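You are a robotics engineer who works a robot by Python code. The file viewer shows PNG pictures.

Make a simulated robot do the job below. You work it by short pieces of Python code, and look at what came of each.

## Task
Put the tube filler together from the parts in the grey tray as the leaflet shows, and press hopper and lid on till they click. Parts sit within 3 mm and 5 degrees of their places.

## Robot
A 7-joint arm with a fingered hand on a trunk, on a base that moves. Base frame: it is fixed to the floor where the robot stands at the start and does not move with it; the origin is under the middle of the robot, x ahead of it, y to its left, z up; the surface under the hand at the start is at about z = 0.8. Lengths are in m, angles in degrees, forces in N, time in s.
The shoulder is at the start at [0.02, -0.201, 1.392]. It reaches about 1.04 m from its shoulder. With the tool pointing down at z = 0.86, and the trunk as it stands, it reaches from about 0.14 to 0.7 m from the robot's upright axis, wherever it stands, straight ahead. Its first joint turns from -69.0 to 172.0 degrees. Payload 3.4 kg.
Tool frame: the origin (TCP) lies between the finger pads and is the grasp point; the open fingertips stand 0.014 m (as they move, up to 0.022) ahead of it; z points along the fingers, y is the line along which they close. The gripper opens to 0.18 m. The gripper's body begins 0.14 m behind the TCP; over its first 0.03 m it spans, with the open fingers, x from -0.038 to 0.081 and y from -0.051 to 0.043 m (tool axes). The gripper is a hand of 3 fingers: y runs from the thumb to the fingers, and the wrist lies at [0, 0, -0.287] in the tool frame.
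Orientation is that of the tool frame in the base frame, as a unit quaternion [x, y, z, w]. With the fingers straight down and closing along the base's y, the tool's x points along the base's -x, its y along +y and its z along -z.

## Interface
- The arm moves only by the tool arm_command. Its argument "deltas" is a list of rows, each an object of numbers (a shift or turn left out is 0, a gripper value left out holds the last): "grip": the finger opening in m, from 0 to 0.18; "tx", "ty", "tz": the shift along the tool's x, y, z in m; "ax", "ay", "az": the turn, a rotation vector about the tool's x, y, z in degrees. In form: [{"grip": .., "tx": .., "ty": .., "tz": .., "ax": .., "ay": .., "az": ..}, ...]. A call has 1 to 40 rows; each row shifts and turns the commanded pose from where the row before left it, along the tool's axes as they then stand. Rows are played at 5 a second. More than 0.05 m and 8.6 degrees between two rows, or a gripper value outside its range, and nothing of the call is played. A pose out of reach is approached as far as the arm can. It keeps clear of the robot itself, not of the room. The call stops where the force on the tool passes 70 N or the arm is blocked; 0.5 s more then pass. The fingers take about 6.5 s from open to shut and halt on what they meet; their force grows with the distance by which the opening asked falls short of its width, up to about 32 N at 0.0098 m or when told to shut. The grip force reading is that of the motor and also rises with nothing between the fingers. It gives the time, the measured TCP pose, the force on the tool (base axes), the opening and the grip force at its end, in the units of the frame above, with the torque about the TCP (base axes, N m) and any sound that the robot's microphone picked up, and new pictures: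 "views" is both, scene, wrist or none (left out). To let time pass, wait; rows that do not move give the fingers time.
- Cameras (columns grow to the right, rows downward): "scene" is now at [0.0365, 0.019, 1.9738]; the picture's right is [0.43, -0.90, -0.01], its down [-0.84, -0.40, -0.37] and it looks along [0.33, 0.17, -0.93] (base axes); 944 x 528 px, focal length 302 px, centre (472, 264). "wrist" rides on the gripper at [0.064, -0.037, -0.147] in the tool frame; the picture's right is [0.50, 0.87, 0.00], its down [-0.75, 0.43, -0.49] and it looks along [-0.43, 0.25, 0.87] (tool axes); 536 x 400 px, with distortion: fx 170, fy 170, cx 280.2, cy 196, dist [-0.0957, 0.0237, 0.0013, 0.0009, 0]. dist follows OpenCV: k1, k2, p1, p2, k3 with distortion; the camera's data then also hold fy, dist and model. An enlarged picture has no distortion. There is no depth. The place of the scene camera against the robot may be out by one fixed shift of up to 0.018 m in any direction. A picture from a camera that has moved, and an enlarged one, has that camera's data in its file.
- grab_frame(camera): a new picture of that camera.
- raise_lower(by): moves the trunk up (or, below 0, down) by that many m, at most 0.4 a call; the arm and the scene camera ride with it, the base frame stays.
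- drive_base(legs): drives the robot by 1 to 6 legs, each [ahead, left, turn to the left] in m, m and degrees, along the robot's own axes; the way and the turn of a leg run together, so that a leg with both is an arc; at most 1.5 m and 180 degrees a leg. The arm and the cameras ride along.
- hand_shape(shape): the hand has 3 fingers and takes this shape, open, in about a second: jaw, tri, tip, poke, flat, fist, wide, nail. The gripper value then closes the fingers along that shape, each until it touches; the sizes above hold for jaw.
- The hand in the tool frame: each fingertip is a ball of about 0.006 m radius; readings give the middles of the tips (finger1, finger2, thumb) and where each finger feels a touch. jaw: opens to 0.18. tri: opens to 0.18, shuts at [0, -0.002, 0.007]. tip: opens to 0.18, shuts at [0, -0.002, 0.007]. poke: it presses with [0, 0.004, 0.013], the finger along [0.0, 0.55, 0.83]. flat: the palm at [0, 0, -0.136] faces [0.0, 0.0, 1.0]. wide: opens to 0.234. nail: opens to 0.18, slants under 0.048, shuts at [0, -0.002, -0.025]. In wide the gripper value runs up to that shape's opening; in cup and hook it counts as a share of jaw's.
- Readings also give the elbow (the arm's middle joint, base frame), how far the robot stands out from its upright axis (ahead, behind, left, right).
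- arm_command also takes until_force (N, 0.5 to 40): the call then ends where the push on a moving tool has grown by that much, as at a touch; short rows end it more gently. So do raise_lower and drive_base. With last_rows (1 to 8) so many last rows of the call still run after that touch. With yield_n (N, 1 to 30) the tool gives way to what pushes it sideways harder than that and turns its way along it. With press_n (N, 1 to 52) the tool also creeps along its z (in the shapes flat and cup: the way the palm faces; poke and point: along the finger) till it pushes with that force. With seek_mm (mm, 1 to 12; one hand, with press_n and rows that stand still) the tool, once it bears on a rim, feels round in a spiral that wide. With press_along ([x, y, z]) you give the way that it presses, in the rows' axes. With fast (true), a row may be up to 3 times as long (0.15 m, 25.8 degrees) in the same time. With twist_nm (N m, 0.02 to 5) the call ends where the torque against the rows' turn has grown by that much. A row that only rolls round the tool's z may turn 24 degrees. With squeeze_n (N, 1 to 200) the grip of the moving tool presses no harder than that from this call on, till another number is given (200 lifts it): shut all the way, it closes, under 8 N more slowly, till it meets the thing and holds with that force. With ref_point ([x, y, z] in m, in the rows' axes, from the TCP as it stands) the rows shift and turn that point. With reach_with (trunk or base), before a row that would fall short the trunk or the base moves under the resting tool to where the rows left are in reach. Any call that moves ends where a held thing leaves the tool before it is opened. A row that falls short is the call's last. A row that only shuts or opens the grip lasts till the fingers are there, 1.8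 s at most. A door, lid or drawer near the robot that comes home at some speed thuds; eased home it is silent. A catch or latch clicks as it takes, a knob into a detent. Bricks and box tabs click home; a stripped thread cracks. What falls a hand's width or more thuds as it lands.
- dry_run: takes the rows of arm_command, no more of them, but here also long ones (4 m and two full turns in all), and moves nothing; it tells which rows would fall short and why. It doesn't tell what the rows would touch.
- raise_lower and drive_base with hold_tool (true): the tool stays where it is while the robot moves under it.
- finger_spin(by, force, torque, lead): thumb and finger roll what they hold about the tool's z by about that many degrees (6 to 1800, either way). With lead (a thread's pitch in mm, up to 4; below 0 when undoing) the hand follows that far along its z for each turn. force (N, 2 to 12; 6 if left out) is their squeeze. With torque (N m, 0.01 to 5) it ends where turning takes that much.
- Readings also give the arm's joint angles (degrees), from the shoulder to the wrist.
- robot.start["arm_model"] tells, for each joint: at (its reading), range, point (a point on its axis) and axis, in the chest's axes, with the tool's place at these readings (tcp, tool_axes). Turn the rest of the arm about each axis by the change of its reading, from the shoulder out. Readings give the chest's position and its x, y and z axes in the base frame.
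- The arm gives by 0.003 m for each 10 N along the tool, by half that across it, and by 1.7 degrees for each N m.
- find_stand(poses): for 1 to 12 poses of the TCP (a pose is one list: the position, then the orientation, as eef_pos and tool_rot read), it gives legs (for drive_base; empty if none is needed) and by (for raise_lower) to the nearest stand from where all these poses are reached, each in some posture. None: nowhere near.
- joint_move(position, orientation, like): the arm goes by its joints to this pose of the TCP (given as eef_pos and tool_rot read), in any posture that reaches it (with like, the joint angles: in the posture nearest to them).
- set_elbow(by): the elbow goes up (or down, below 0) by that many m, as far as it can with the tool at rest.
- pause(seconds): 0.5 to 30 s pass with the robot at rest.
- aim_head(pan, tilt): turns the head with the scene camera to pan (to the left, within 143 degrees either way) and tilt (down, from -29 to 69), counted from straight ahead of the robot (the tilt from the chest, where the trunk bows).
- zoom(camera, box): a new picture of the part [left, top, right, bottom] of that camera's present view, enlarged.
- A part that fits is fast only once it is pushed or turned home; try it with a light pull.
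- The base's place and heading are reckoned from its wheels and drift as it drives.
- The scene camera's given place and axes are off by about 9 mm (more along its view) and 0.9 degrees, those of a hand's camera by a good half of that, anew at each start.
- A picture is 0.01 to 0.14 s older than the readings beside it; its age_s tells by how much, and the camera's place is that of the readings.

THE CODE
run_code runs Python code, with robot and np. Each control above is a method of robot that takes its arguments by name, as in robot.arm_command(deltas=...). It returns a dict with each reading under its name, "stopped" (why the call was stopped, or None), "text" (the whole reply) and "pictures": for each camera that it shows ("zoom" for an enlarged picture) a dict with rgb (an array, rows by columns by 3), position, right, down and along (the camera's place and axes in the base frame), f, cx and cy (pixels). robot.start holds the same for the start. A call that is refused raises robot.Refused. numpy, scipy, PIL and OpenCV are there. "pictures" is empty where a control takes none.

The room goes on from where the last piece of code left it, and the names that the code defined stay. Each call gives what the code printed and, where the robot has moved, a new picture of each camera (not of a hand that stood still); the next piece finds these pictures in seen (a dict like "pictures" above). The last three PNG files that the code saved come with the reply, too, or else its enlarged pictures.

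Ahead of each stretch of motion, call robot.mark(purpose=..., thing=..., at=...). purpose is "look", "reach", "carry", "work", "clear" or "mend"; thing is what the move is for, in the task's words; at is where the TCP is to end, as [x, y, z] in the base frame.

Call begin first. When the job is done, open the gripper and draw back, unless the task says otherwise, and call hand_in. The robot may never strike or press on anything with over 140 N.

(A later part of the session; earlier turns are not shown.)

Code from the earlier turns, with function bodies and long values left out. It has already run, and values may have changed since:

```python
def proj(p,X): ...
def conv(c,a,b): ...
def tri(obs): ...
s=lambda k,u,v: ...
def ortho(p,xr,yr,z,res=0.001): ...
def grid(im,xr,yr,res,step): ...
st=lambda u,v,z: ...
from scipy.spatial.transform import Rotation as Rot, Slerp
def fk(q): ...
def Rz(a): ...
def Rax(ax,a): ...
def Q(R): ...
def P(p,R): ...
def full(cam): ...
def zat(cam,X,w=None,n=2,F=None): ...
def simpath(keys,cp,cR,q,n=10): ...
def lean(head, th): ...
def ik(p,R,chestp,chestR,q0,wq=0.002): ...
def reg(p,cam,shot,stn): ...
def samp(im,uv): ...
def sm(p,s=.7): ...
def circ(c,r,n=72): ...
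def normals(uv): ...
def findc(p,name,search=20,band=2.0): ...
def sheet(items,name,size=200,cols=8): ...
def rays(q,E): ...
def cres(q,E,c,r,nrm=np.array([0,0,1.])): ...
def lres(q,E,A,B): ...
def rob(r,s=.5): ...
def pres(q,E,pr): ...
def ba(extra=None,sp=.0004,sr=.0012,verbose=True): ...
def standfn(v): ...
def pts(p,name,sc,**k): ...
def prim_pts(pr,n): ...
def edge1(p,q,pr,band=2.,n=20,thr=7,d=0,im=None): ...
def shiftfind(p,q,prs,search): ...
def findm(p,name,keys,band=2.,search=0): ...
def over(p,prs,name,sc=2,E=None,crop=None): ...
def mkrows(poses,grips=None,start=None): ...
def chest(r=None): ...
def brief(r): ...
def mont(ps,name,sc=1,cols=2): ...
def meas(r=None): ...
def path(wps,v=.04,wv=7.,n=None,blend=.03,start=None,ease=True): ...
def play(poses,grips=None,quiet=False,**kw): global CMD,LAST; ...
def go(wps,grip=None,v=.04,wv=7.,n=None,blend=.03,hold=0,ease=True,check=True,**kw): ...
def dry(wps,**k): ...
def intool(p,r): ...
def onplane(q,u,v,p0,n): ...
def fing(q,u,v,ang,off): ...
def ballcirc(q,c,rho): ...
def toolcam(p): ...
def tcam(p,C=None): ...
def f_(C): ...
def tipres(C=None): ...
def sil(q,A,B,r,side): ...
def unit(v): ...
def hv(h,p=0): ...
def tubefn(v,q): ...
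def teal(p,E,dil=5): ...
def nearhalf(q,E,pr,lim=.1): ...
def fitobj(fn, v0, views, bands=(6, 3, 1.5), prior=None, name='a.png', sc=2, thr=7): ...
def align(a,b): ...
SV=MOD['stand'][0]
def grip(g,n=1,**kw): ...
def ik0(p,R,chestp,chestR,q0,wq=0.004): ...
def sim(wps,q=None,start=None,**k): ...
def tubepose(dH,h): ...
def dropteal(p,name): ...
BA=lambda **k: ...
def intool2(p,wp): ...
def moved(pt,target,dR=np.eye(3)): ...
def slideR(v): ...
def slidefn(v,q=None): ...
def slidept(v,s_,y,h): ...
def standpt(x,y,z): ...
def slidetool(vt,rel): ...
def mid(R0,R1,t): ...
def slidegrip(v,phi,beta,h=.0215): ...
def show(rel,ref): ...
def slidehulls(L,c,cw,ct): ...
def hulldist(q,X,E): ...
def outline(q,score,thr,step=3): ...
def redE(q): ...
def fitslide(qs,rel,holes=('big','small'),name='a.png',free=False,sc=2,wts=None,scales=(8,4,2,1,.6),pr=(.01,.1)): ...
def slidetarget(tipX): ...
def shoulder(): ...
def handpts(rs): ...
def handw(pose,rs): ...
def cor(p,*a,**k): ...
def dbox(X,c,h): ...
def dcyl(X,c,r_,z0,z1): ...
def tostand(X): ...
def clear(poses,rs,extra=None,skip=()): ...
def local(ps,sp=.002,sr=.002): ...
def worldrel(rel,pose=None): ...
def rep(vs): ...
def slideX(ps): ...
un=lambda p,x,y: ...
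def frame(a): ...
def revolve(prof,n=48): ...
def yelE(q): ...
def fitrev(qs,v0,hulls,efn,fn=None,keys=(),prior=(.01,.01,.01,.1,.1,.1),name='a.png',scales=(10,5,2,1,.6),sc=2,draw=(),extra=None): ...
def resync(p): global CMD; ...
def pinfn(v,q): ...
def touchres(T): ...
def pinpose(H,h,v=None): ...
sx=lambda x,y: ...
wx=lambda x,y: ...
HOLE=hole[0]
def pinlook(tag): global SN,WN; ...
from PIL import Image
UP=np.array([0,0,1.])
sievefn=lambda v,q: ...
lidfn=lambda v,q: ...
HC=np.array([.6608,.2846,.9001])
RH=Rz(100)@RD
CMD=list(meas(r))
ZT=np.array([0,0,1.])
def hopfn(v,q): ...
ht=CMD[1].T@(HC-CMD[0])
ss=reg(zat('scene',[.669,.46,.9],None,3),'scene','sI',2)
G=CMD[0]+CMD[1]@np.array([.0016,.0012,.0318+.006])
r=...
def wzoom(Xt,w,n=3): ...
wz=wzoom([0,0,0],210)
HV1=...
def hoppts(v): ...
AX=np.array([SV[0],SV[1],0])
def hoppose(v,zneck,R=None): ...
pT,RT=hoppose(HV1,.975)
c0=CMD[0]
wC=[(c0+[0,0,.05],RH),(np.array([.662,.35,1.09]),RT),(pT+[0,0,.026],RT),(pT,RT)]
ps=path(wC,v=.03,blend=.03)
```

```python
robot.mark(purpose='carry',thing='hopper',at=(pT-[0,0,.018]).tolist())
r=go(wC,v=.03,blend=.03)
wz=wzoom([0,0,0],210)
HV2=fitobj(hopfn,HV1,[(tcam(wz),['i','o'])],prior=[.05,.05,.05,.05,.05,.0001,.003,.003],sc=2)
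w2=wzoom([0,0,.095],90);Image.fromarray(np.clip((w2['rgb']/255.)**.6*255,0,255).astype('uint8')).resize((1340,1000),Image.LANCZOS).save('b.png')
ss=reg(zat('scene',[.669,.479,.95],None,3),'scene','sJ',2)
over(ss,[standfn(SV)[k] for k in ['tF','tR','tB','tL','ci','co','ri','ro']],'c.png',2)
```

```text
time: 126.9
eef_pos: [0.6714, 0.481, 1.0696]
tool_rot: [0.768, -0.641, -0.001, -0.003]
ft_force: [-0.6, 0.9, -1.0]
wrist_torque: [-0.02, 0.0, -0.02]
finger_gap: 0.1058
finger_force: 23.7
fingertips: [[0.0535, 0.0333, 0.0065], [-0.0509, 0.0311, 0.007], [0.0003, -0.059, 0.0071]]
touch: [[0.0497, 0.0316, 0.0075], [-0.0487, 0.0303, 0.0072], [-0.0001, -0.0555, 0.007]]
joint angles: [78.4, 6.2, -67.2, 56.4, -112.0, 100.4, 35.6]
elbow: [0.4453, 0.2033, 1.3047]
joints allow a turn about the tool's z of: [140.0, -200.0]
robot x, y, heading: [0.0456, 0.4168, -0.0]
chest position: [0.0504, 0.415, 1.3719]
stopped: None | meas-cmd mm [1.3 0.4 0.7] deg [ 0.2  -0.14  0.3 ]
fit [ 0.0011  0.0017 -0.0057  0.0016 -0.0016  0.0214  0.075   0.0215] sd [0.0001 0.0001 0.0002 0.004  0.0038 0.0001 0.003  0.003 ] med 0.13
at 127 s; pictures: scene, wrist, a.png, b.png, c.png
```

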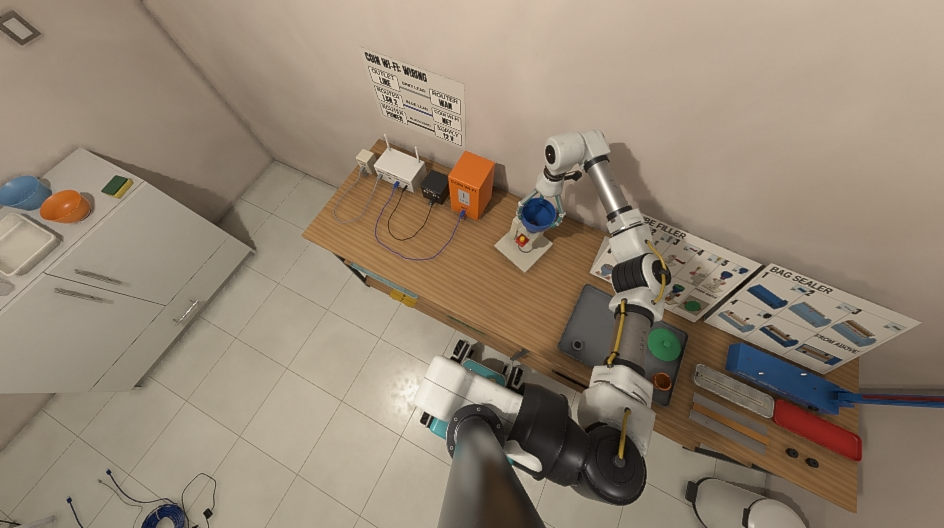

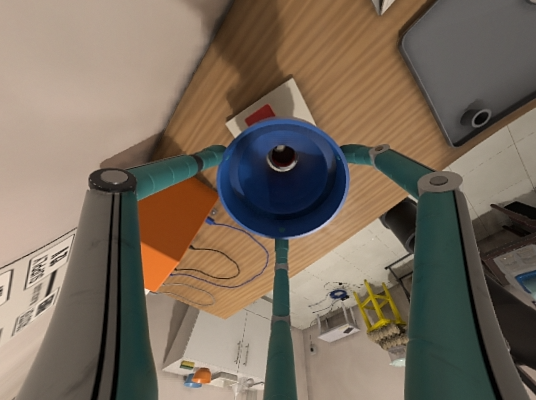

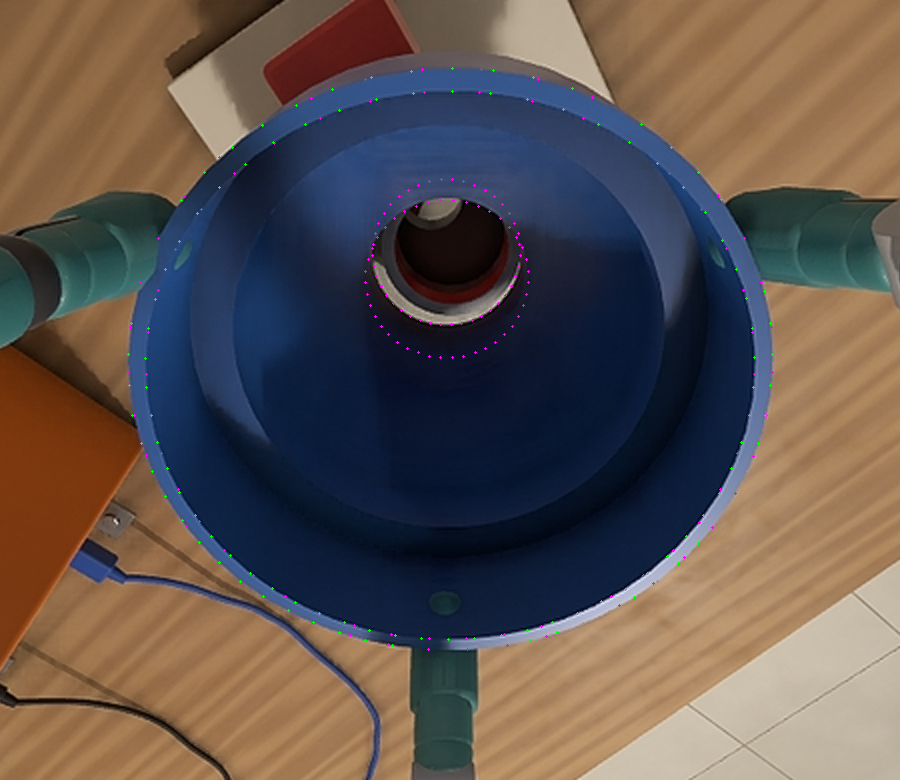

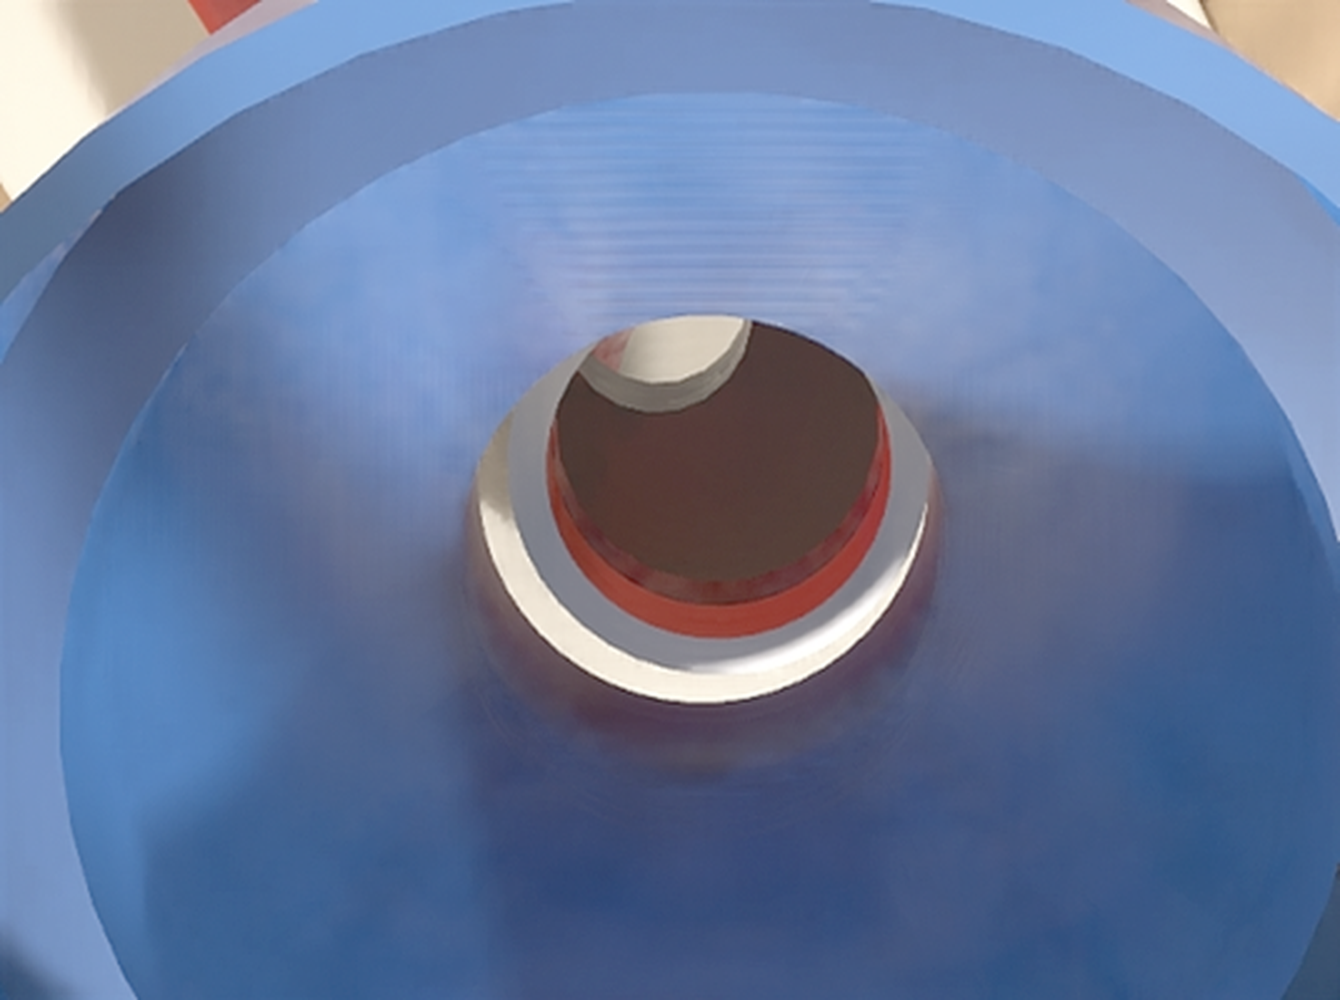

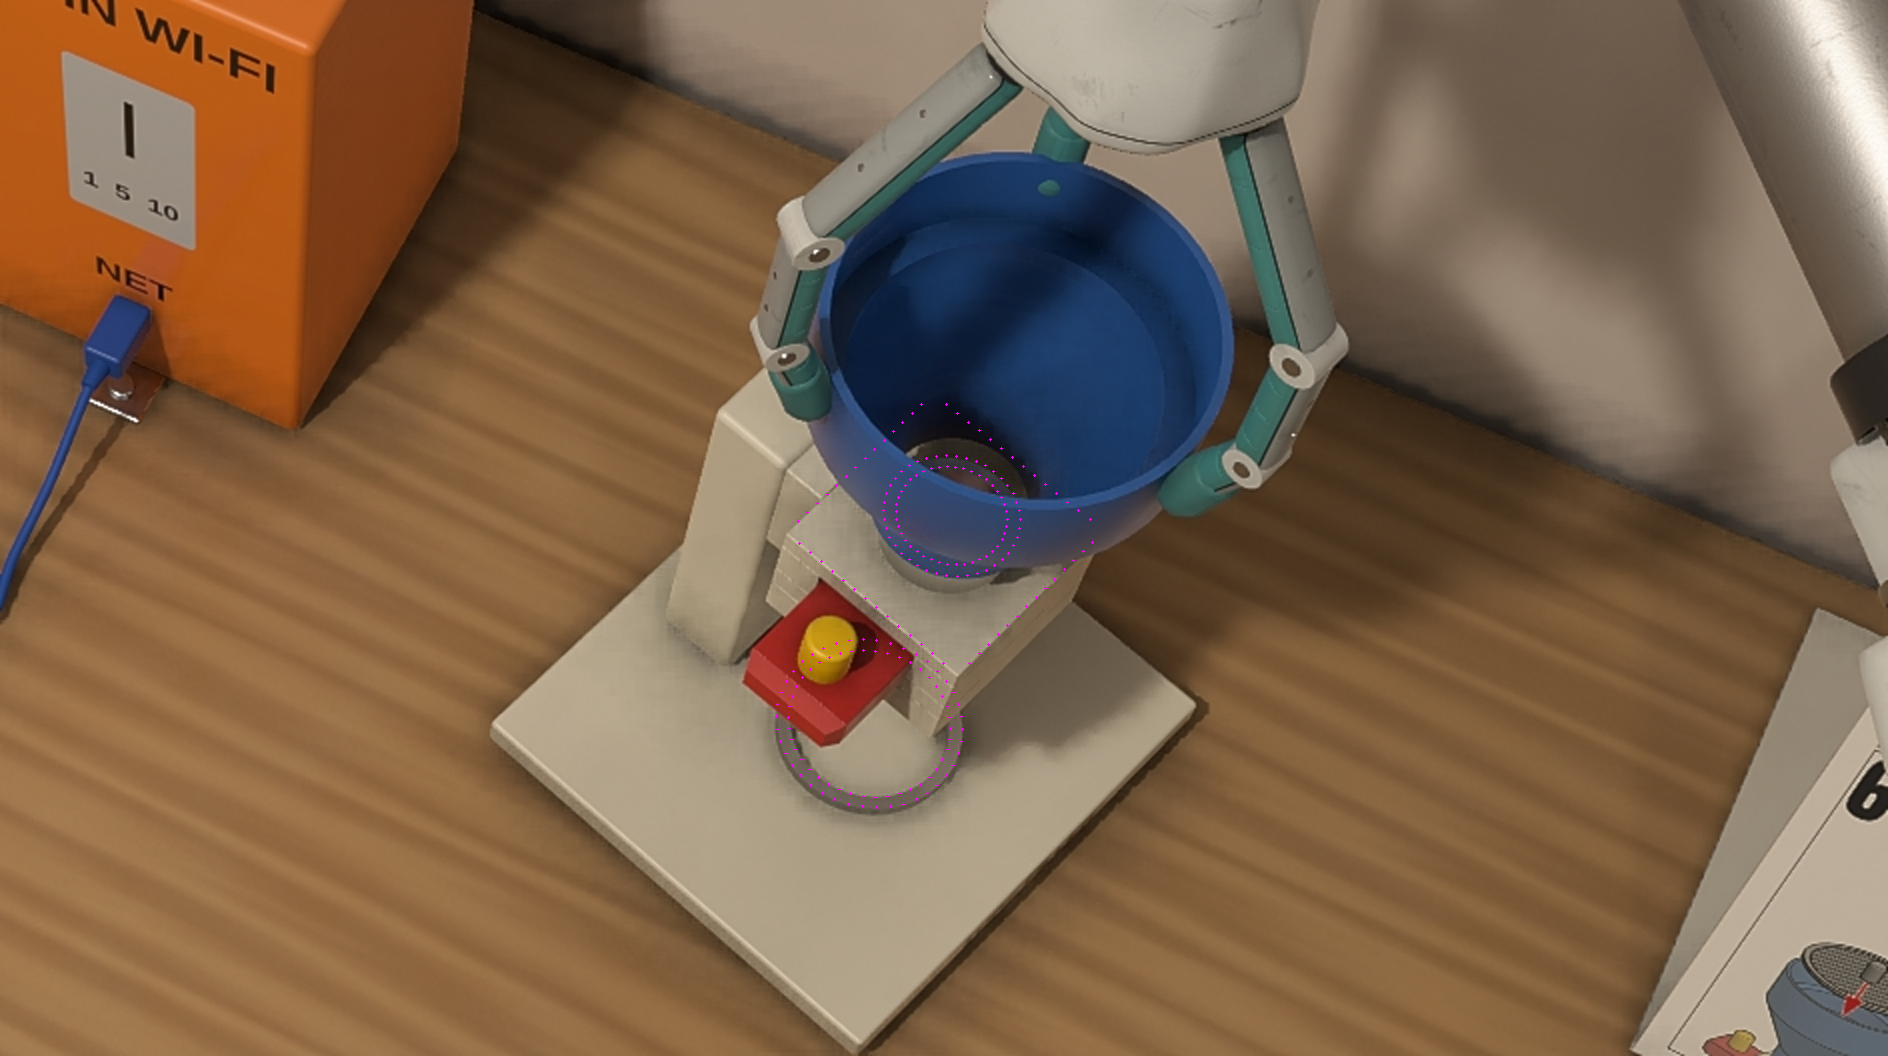

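```python
findm(ss,'stand',['tF','tL','bL'],2.,6); local([ss])
q2=tcam(w2)
def fn(v,q): return {'n':('c',np.array([v[0],v[1],.0938]),v[2],ZT),'ci':('c',np.array([v[3],v[4],v[5]]),.0171,ZT),'co':('c',np.array([v[3],v[4],v[5]]),.021,ZT)}
uc=np.array([718,455])/2.5;d=q2['along']+q2['right']*(uc[0]-q2['cx'])/q2['f']+q2['down']*(uc[1]-q2['cy'])/q2['f'];cc=q2['position']+d*(.1022-q2['position'][2])/d[2];print(cc)
V=fitobj(fn,[.0013,.0015,.0214,cc[0],cc[1],.1022],[(q2,['n>','ci>','co>'])],prior=[.01,.01,.001,.01,.01,.0005],bands=(5,3,1.5),sc=3)
print('collar-neck in tool mm',(V[3:5]-V[:2])*1000,'world',CMD[1]@np.r_[V[3:5]-V[:2],0]*1000)
qs=cor(ss)
def fw(v,q):
    n=unit(np.array([v[3],v[4],1.]));c=np.array(v[:3])
    return {'i':('c',c+n*.0995,.0548,n),'o':('c',c+n*.0995,.0579,n),'no':('c',c,v[5],n),'ni':('c',c,.0214,n)}
Eo=edge1(qs,qs,('c',AX+[.001,.001,.975],.0245),4,im=sm(qs,.6));Eo=Eo[(Eo[:,1]>268)&(Eo[:,0]<492)]
Ei=edge1(qs,qs,('c',AX+[.001,.001,.975],.0214),4,im=sm(qs,.6),thr=4);Ei=Ei[(Ei[:,1]<240)&(Ei[:,0]>460)]
W=fitobj(fw,[AX[0]+.001,AX[1]+.001,.975,0,0,.0245],[(qs,['i','o>',('no',Eo),('ni',Ei)])],prior=[.01,.01,.0005,.02,.02,.002],name='b.png',sc=3)
print('axis-neck world mm',(AX[:2]-W[:2])*1000, toolcam(w2)[0])
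```

```text
sJ [ 0.  -0.3  0.   0.4  0.1 -0. ] med 0.19
[0.0026 0.0024 0.1022]
fit [0.0016 0.0013 0.0216 0.0015 0.0032 0.1022] sd [0.0002 0.0001 0.0001 0.0002 0.0001 0.0005] med 0.14
collar-neck in tool mm [-0.0696  1.8783] world [-1.8619 -0.2577 -0.0003]
fit [ 0.6709  0.4798  0.9749 -0.0047 -0.0014  0.027 ] sd [0.0004 0.0003 0.0005 0.002  0.003  0.0002] med 0.17
axis-neck world mm [-1.8468 -0.4175] [0.6698 0.4805 1.0693]
at 127 s; pictures: a.png, b.png
```

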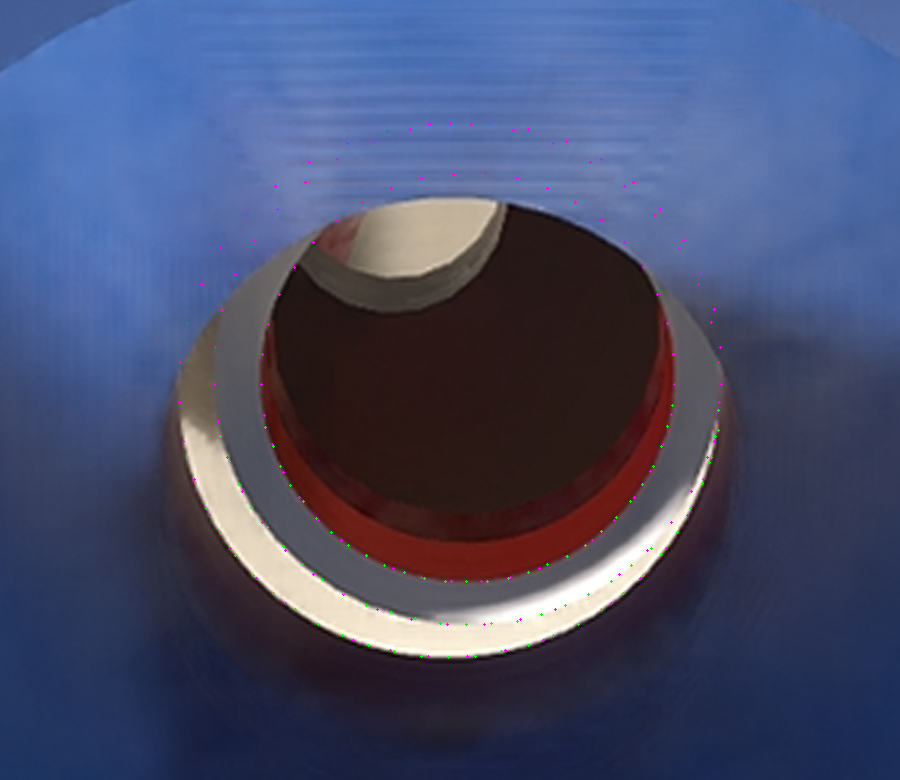

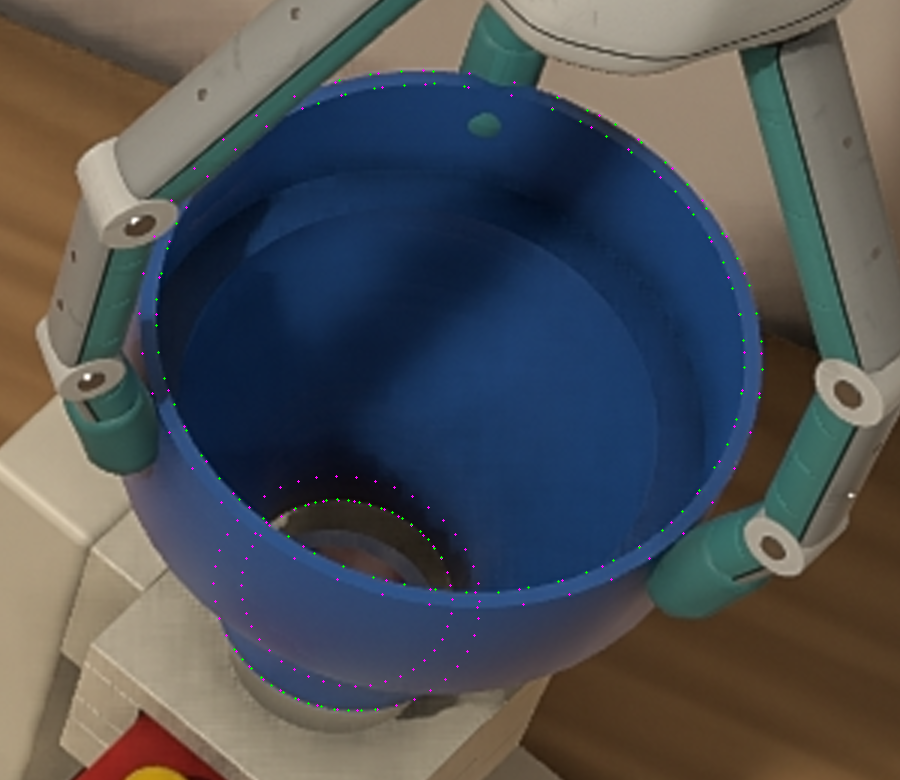

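```python
c0=CMD[0].copy();d=np.array([-.00185,-.00035,0]);R_=CMD[1]
ps=[(c0+d*min(1,i/2)-[0,0,z],R_) for i,z in zip(range(1,20),[.002,.004,.006,.008,.010,.012,.014,.016,.018,.020,.0215])]
r=play(ps,until_force=6)
```

```text
time: 129.1
eef_pos: [0.6682, 0.4813, 1.0595]
tool_rot: [0.768, -0.641, 0.0, -0.002]
ft_force: [1.5, -0.2, -1.1]
wrist_torque: [-0.02, -0.02, -0.01]
finger_gap: 0.1052
finger_force: 23.9
fingertips: [[0.0535, 0.0333, 0.0065], [-0.0507, 0.0315, 0.0075], [0.0001, -0.0585, 0.0062]]
touch: [[0.0503, 0.0308, 0.0068], [-0.0475, 0.03, 0.0067], [0.0001, -0.0547, 0.0076]]
joint angles: [77.7, 6.3, -67.7, 56.8, -112.2, 99.8, 35.8]
elbow: [0.4469, 0.2058, 1.2998]
joints allow a turn about the tool's z of: [140.0, -210.0]
robot x, y, heading: [0.0454, 0.4169, -0.0]
chest position: [0.0503, 0.4148, 1.3718]
stopped in row 8: the force on the tool changed by as much as was asked; the commanded pose now lies on the row's line, as far along as the tool got
stopped: stopped in row 8: the force on the tool changed by as much as was asked; the commanded pose now lies on the row's line, as far along as the tool got | meas-cmd mm [0. 0. 0.] deg [ 0.04 -0.16  0.3 ]
at 129 s; pictures: scene, wrist
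```

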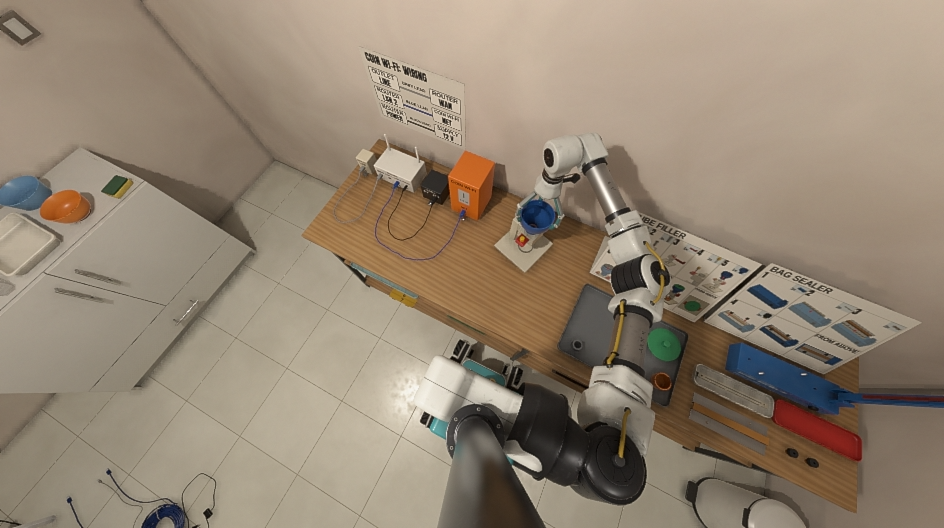

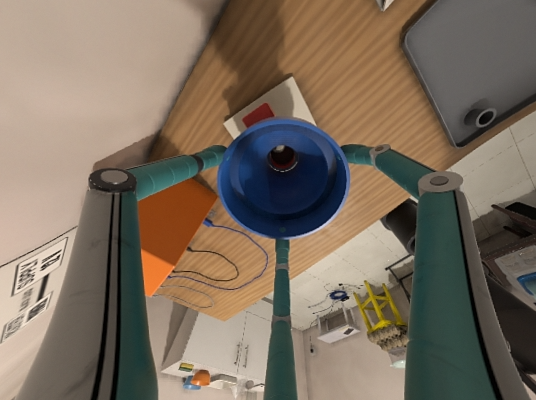

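```python
wz=wzoom([0,0,0],210)
HV3=fitobj(hopfn,HV2,[(tcam(wz),['i','o'])],prior=[.05,.05,.05,.05,.05,.0001,.003,.003],sc=2)
w2=wzoom([0,0,.095],90,6);Image.fromarray(np.clip((w2['rgb']/255.)**.5*255,0,255).astype('uint8')[100:330,120:420]).resize((1200,920),Image.LANCZOS).save('b.png')
ss=reg(zat('scene',[.669,.479,.95],None,4),'scene','sK',2)
Image.fromarray(np.clip((ss['rgb']/255.)**.6*255,0,255).astype('uint8')[60:400,300:700]).resize((1200,1020),Image.LANCZOS).save('c.png')
print(toolcam(w2)[0])
```

```text
fit [ 0.0012  0.0022 -0.0058  0.0024 -0.0028  0.0214  0.075   0.0215] sd [0.0001 0.0001 0.0002 0.004  0.0038 0.0001 0.003  0.003 ] med 0.14
[0.6688 0.4809 1.0585]
at 129 s; pictures: a.png, b.png, c.png
```

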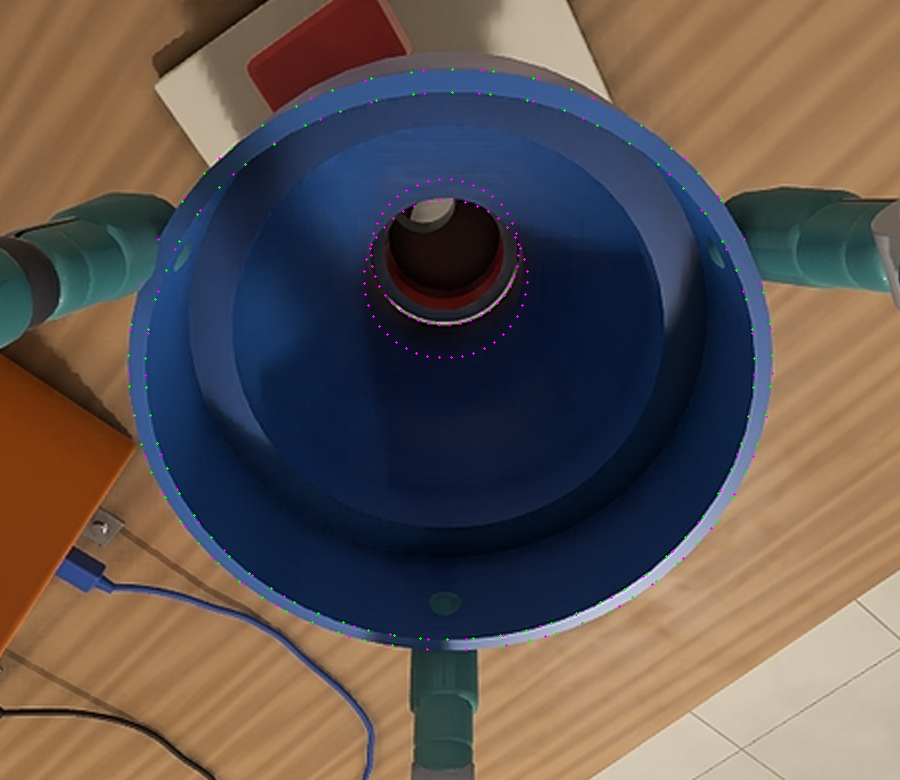

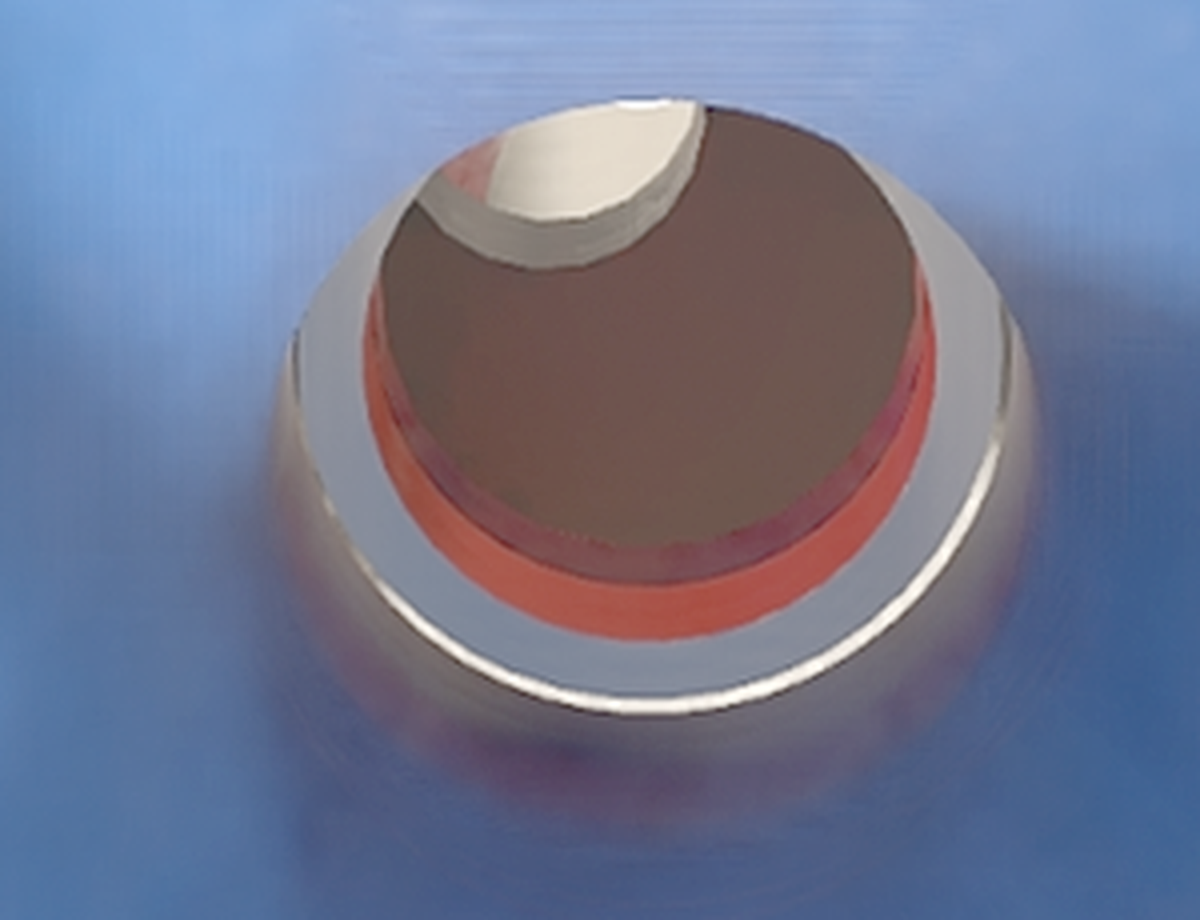

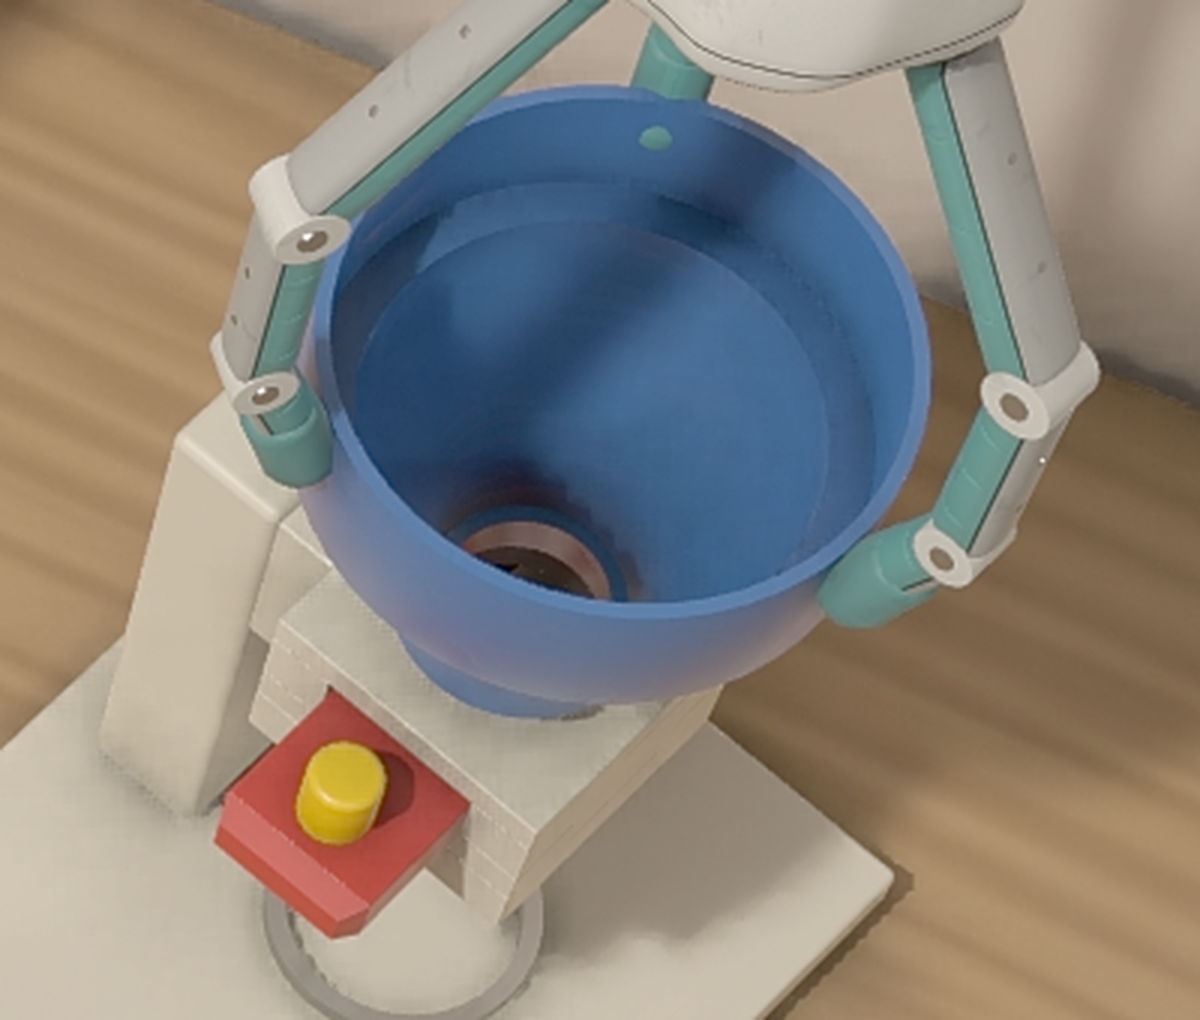

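```python
findm(ss,'stand',['tF','tL','bL'],2.,6); local([ss])
q2=tcam(w2)
V=fitobj(fn,[.0016,.0018,.0216,.0016,.0018,.0938],[(q2,['n>','ci>'])],prior=[.01,.01,.001,.01,.01,.00001],bands=(3,1.5),sc=3)
print('collar-neck in tool mm',(V[3:5]-V[:2])*1000,'world',CMD[1]@np.r_[V[3:5]-V[:2],0]*1000)
qs=cor(ss)
Eo=edge1(qs,qs,('c',AX+[0,0,.965],.027),3,im=sm(qs,.6));Eo=Eo[(Eo[:,1]>272)&(Eo[:,0]<485)]
W2=fitobj(fw,[AX[0],AX[1],.965,0,0,.027],[(qs,['i','o>',('no',Eo)])],prior=[.01,.01,.0001,.02,.02,.0001],name='b.png',sc=3)
print('axis-neck world mm',(AX[:2]-W2[:2])*1000)
Image.fromarray(np.clip((ss['rgb']/255.)**.5*255,0,255).astype('uint8')[210:310,425:535]).resize((1320,1200),Image.LANCZOS).save('c.png')
```

```text
sK [ 0.1 -0.3  0.   0.4  0.1 -0.2] med 0.17
fit [0.0017 0.0017 0.0216 0.0018 0.0015 0.0938] sd [0.0002 0.0001 0.0001 0.0001 0.0001 0.    ] med 0.1
collar-neck in tool mm [ 0.0959 -0.2464] world [ 0.2594 -0.0517 -0.0002]
fit [ 0.6686  0.4798  0.965  -0.004   0.0015  0.027 ] sd [0.0002 0.0004 0.0001 0.0025 0.0045 0.0001] med 0.09
axis-neck world mm [ 0.4931 -0.4288]
at 129 s; pictures: a.png, b.png, c.png
```

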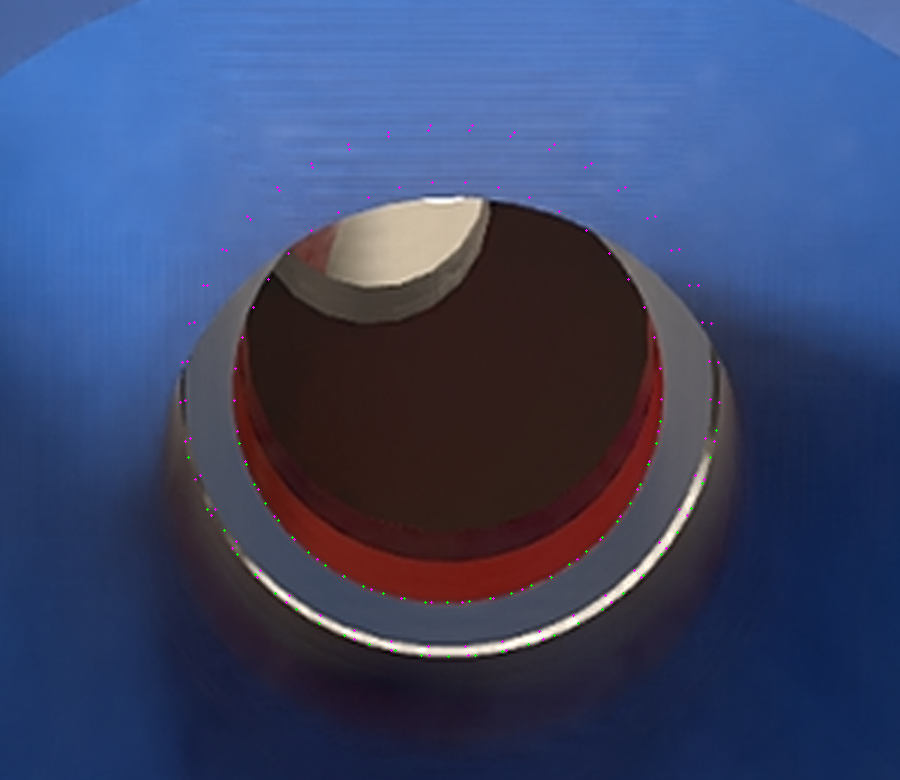

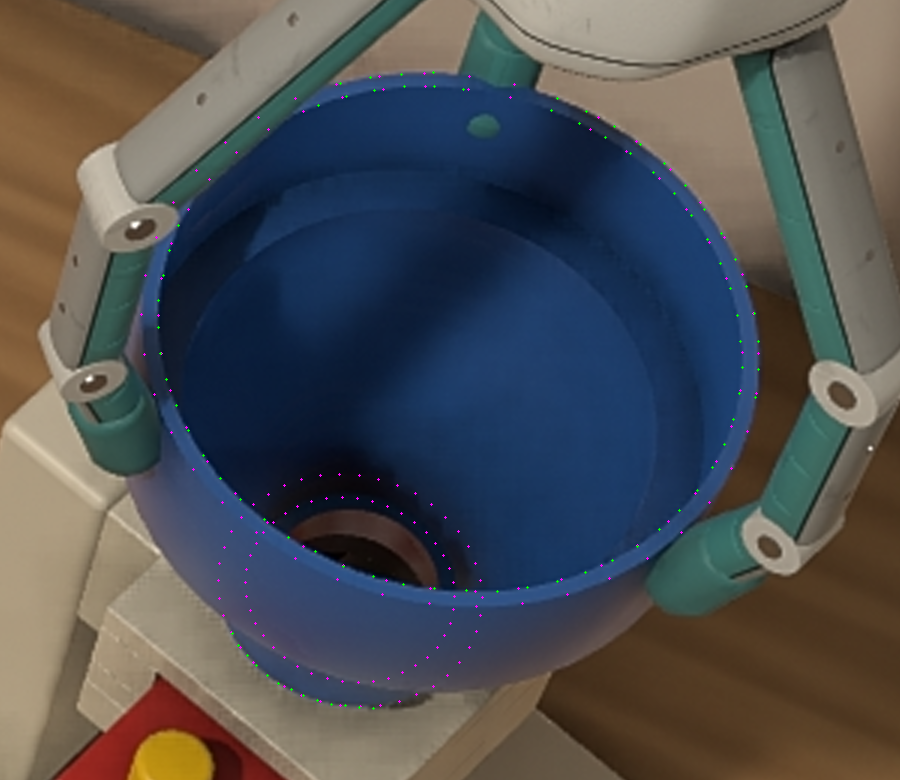

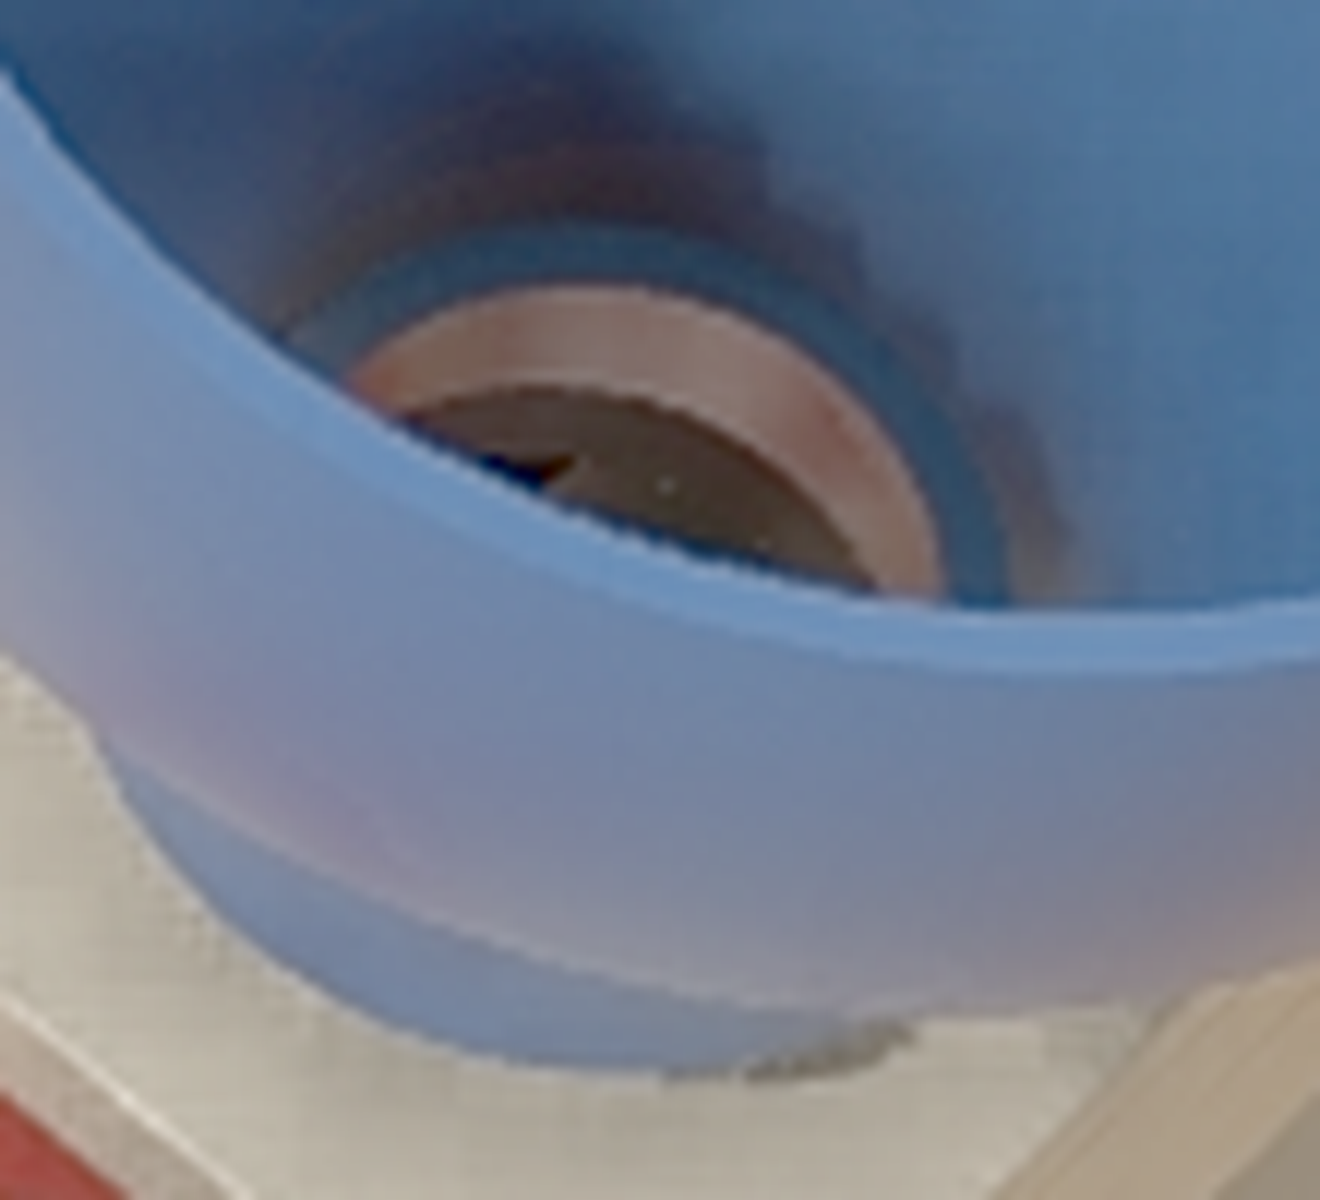

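```python
CMD=[np.r_[(c0+d)[:2],1.059],R_];c1=CMD[0].copy();d1=np.array([.0004,-.0002,0])
robot.mark(purpose='work',thing='hopper',at=(c1+d1-[0,0,.009]).tolist())
ps=[(c1+d1-[0,0,z],R_) for z in [0,.0005,.0015,.003,.0045,.006,.0075,.009,.0105,.012,.0135]]
r=play(ps,until_force=12)
```

```text
time: 131.8
eef_pos: [0.6703, 0.4802, 1.0511]
tool_rot: [0.767, -0.642, -0.002, -0.002]
ft_force: [2.3, -1.0, 7.2]
wrist_torque: [-0.09, 0.11, 0.02]
finger_gap: 0.1052
finger_force: 24.4
fingertips: [[0.0535, 0.0333, 0.0065], [-0.0507, 0.0315, 0.0075], [0.0001, -0.0585, 0.0062]]
touch: [[0.0511, 0.0309, 0.0071], [-0.0483, 0.03, 0.007], [0.0007, -0.0552, 0.0065]]
joint angles: [77.1, 6.2, -68.0, 56.1, -112.5, 98.9, 35.4]
elbow: [0.4473, 0.206, 1.2971]
joints allow a turn about the tool's z of: [140.0, -200.0]
robot x, y, heading: [0.0456, 0.4169, -0.0]
chest position: [0.0509, 0.414, 1.371]
heard: snap
stopped: None | meas-cmd mm [1.7 0.1 5.6] deg [0.18 0.02 0.14]
at 132 s; pictures: scene, wrist
```

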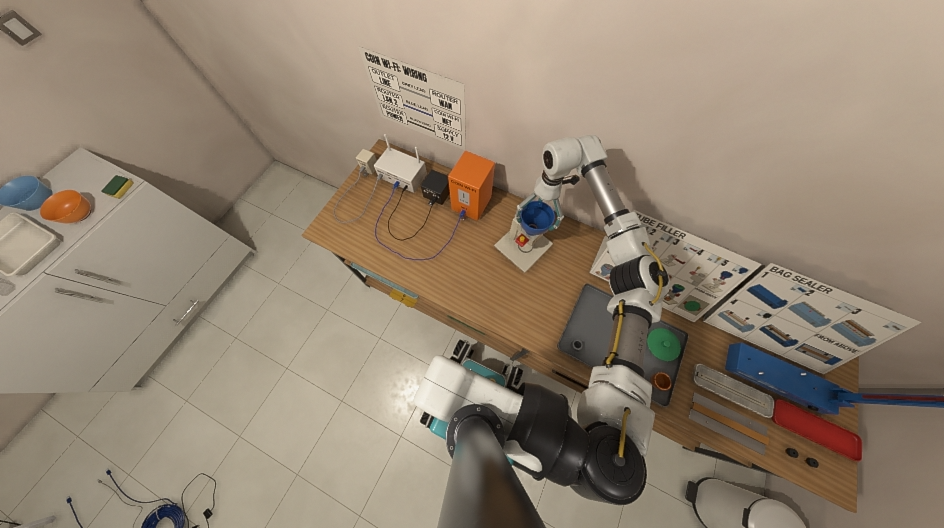

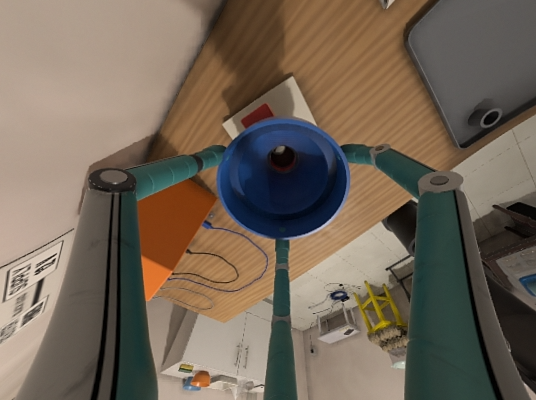

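```python
wz=wzoom([0,0,0],210)
HV4=fitobj(hopfn,HV3,[(tcam(wz),['i','o'])],prior=[.05,.05,.05,.05,.05,.0001,.003,.003],name=None)
w2=wzoom([0,0,.095],90,4);q2=tcam(w2)
V4=fitobj(fn,[.0016,.0018,.0216,.0017,.0017,.084],[(q2,['ci>','co>'])],prior=[.01,.01,.001,.0002,.0002,.01],bands=(5,3,1.5),sc=3)
print(toolcam(w2)[0])
c2=CMD[0].copy()
robot.mark(purpose='work',thing='hopper',at=(c2+[0,0,.008]).tolist())
r=play([(c2+[0,0,z],R_) for z in (.003,.006,.008,.008,.008,.008)])
w3=wzoom([0,0,.095],90,4)
V5=fitobj(fn,V4,[(tcam(w3),['ci>','co>'])],prior=[.01,.01,.001,.0002,.0002,.01],bands=(5,3,1.5),sc=3,name='b.png');print(toolcam(w3)[0])
```

```text
fit [ 0.0014  0.0018 -0.0064  0.0025  0.0026  0.0214  0.075   0.0215] sd [0.0001 0.0001 0.0002 0.004  0.0038 0.0001 0.003  0.003 ] med 0.12
fit [0.0016 0.0018 0.0216 0.0018 0.0019 0.0838] sd [0.01   0.01   0.001  0.0002 0.0001 0.0004] med 0.11
[0.67   0.4807 1.051 ]
time: 133.1
eef_pos: [0.6703, 0.4805, 1.0523]
tool_rot: [0.768, -0.641, -0.002, -0.001]
ft_force: [3.4, 0.4, -6.6]
mean force: [2.94, 0.53, -5.46]
wrist_torque: [0.01, 0.04, 0.04]
finger_gap: 0.1054
finger_force: 24.1
fingertips: [[0.0535, 0.0333, 0.0065], [-0.0505, 0.0313, 0.007], [0.0, -0.0592, 0.0069]]
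touch: [[0.0505, 0.031, 0.0073], [-0.0476, 0.031, 0.0074], [0.0004, -0.056, 0.0066]]
joint angles: [77.2, 6.5, -68.0, 56.8, -112.3, 99.2, 35.7]
elbow: [0.4442, 0.203, 1.2979]
joints allow a turn about the tool's z of: [140.0, -210.0]
robot x, y, heading: [0.0456, 0.4169, -0.0]
chest position: [0.0535, 0.4136, 1.3703]
stopped: None | meas-cmd mm [ 1.7  0.4 -1.2] deg [0.1  0.09 0.3 ]
fit [0.0016 0.0018 0.0216 0.0016 0.0016 0.0847] sd [0.01   0.01   0.001  0.0002 0.0001 0.0004] med 0.12
[0.6696 0.4806 1.0516]
at 133 s; pictures: scene, wrist, a.png, b.png
```

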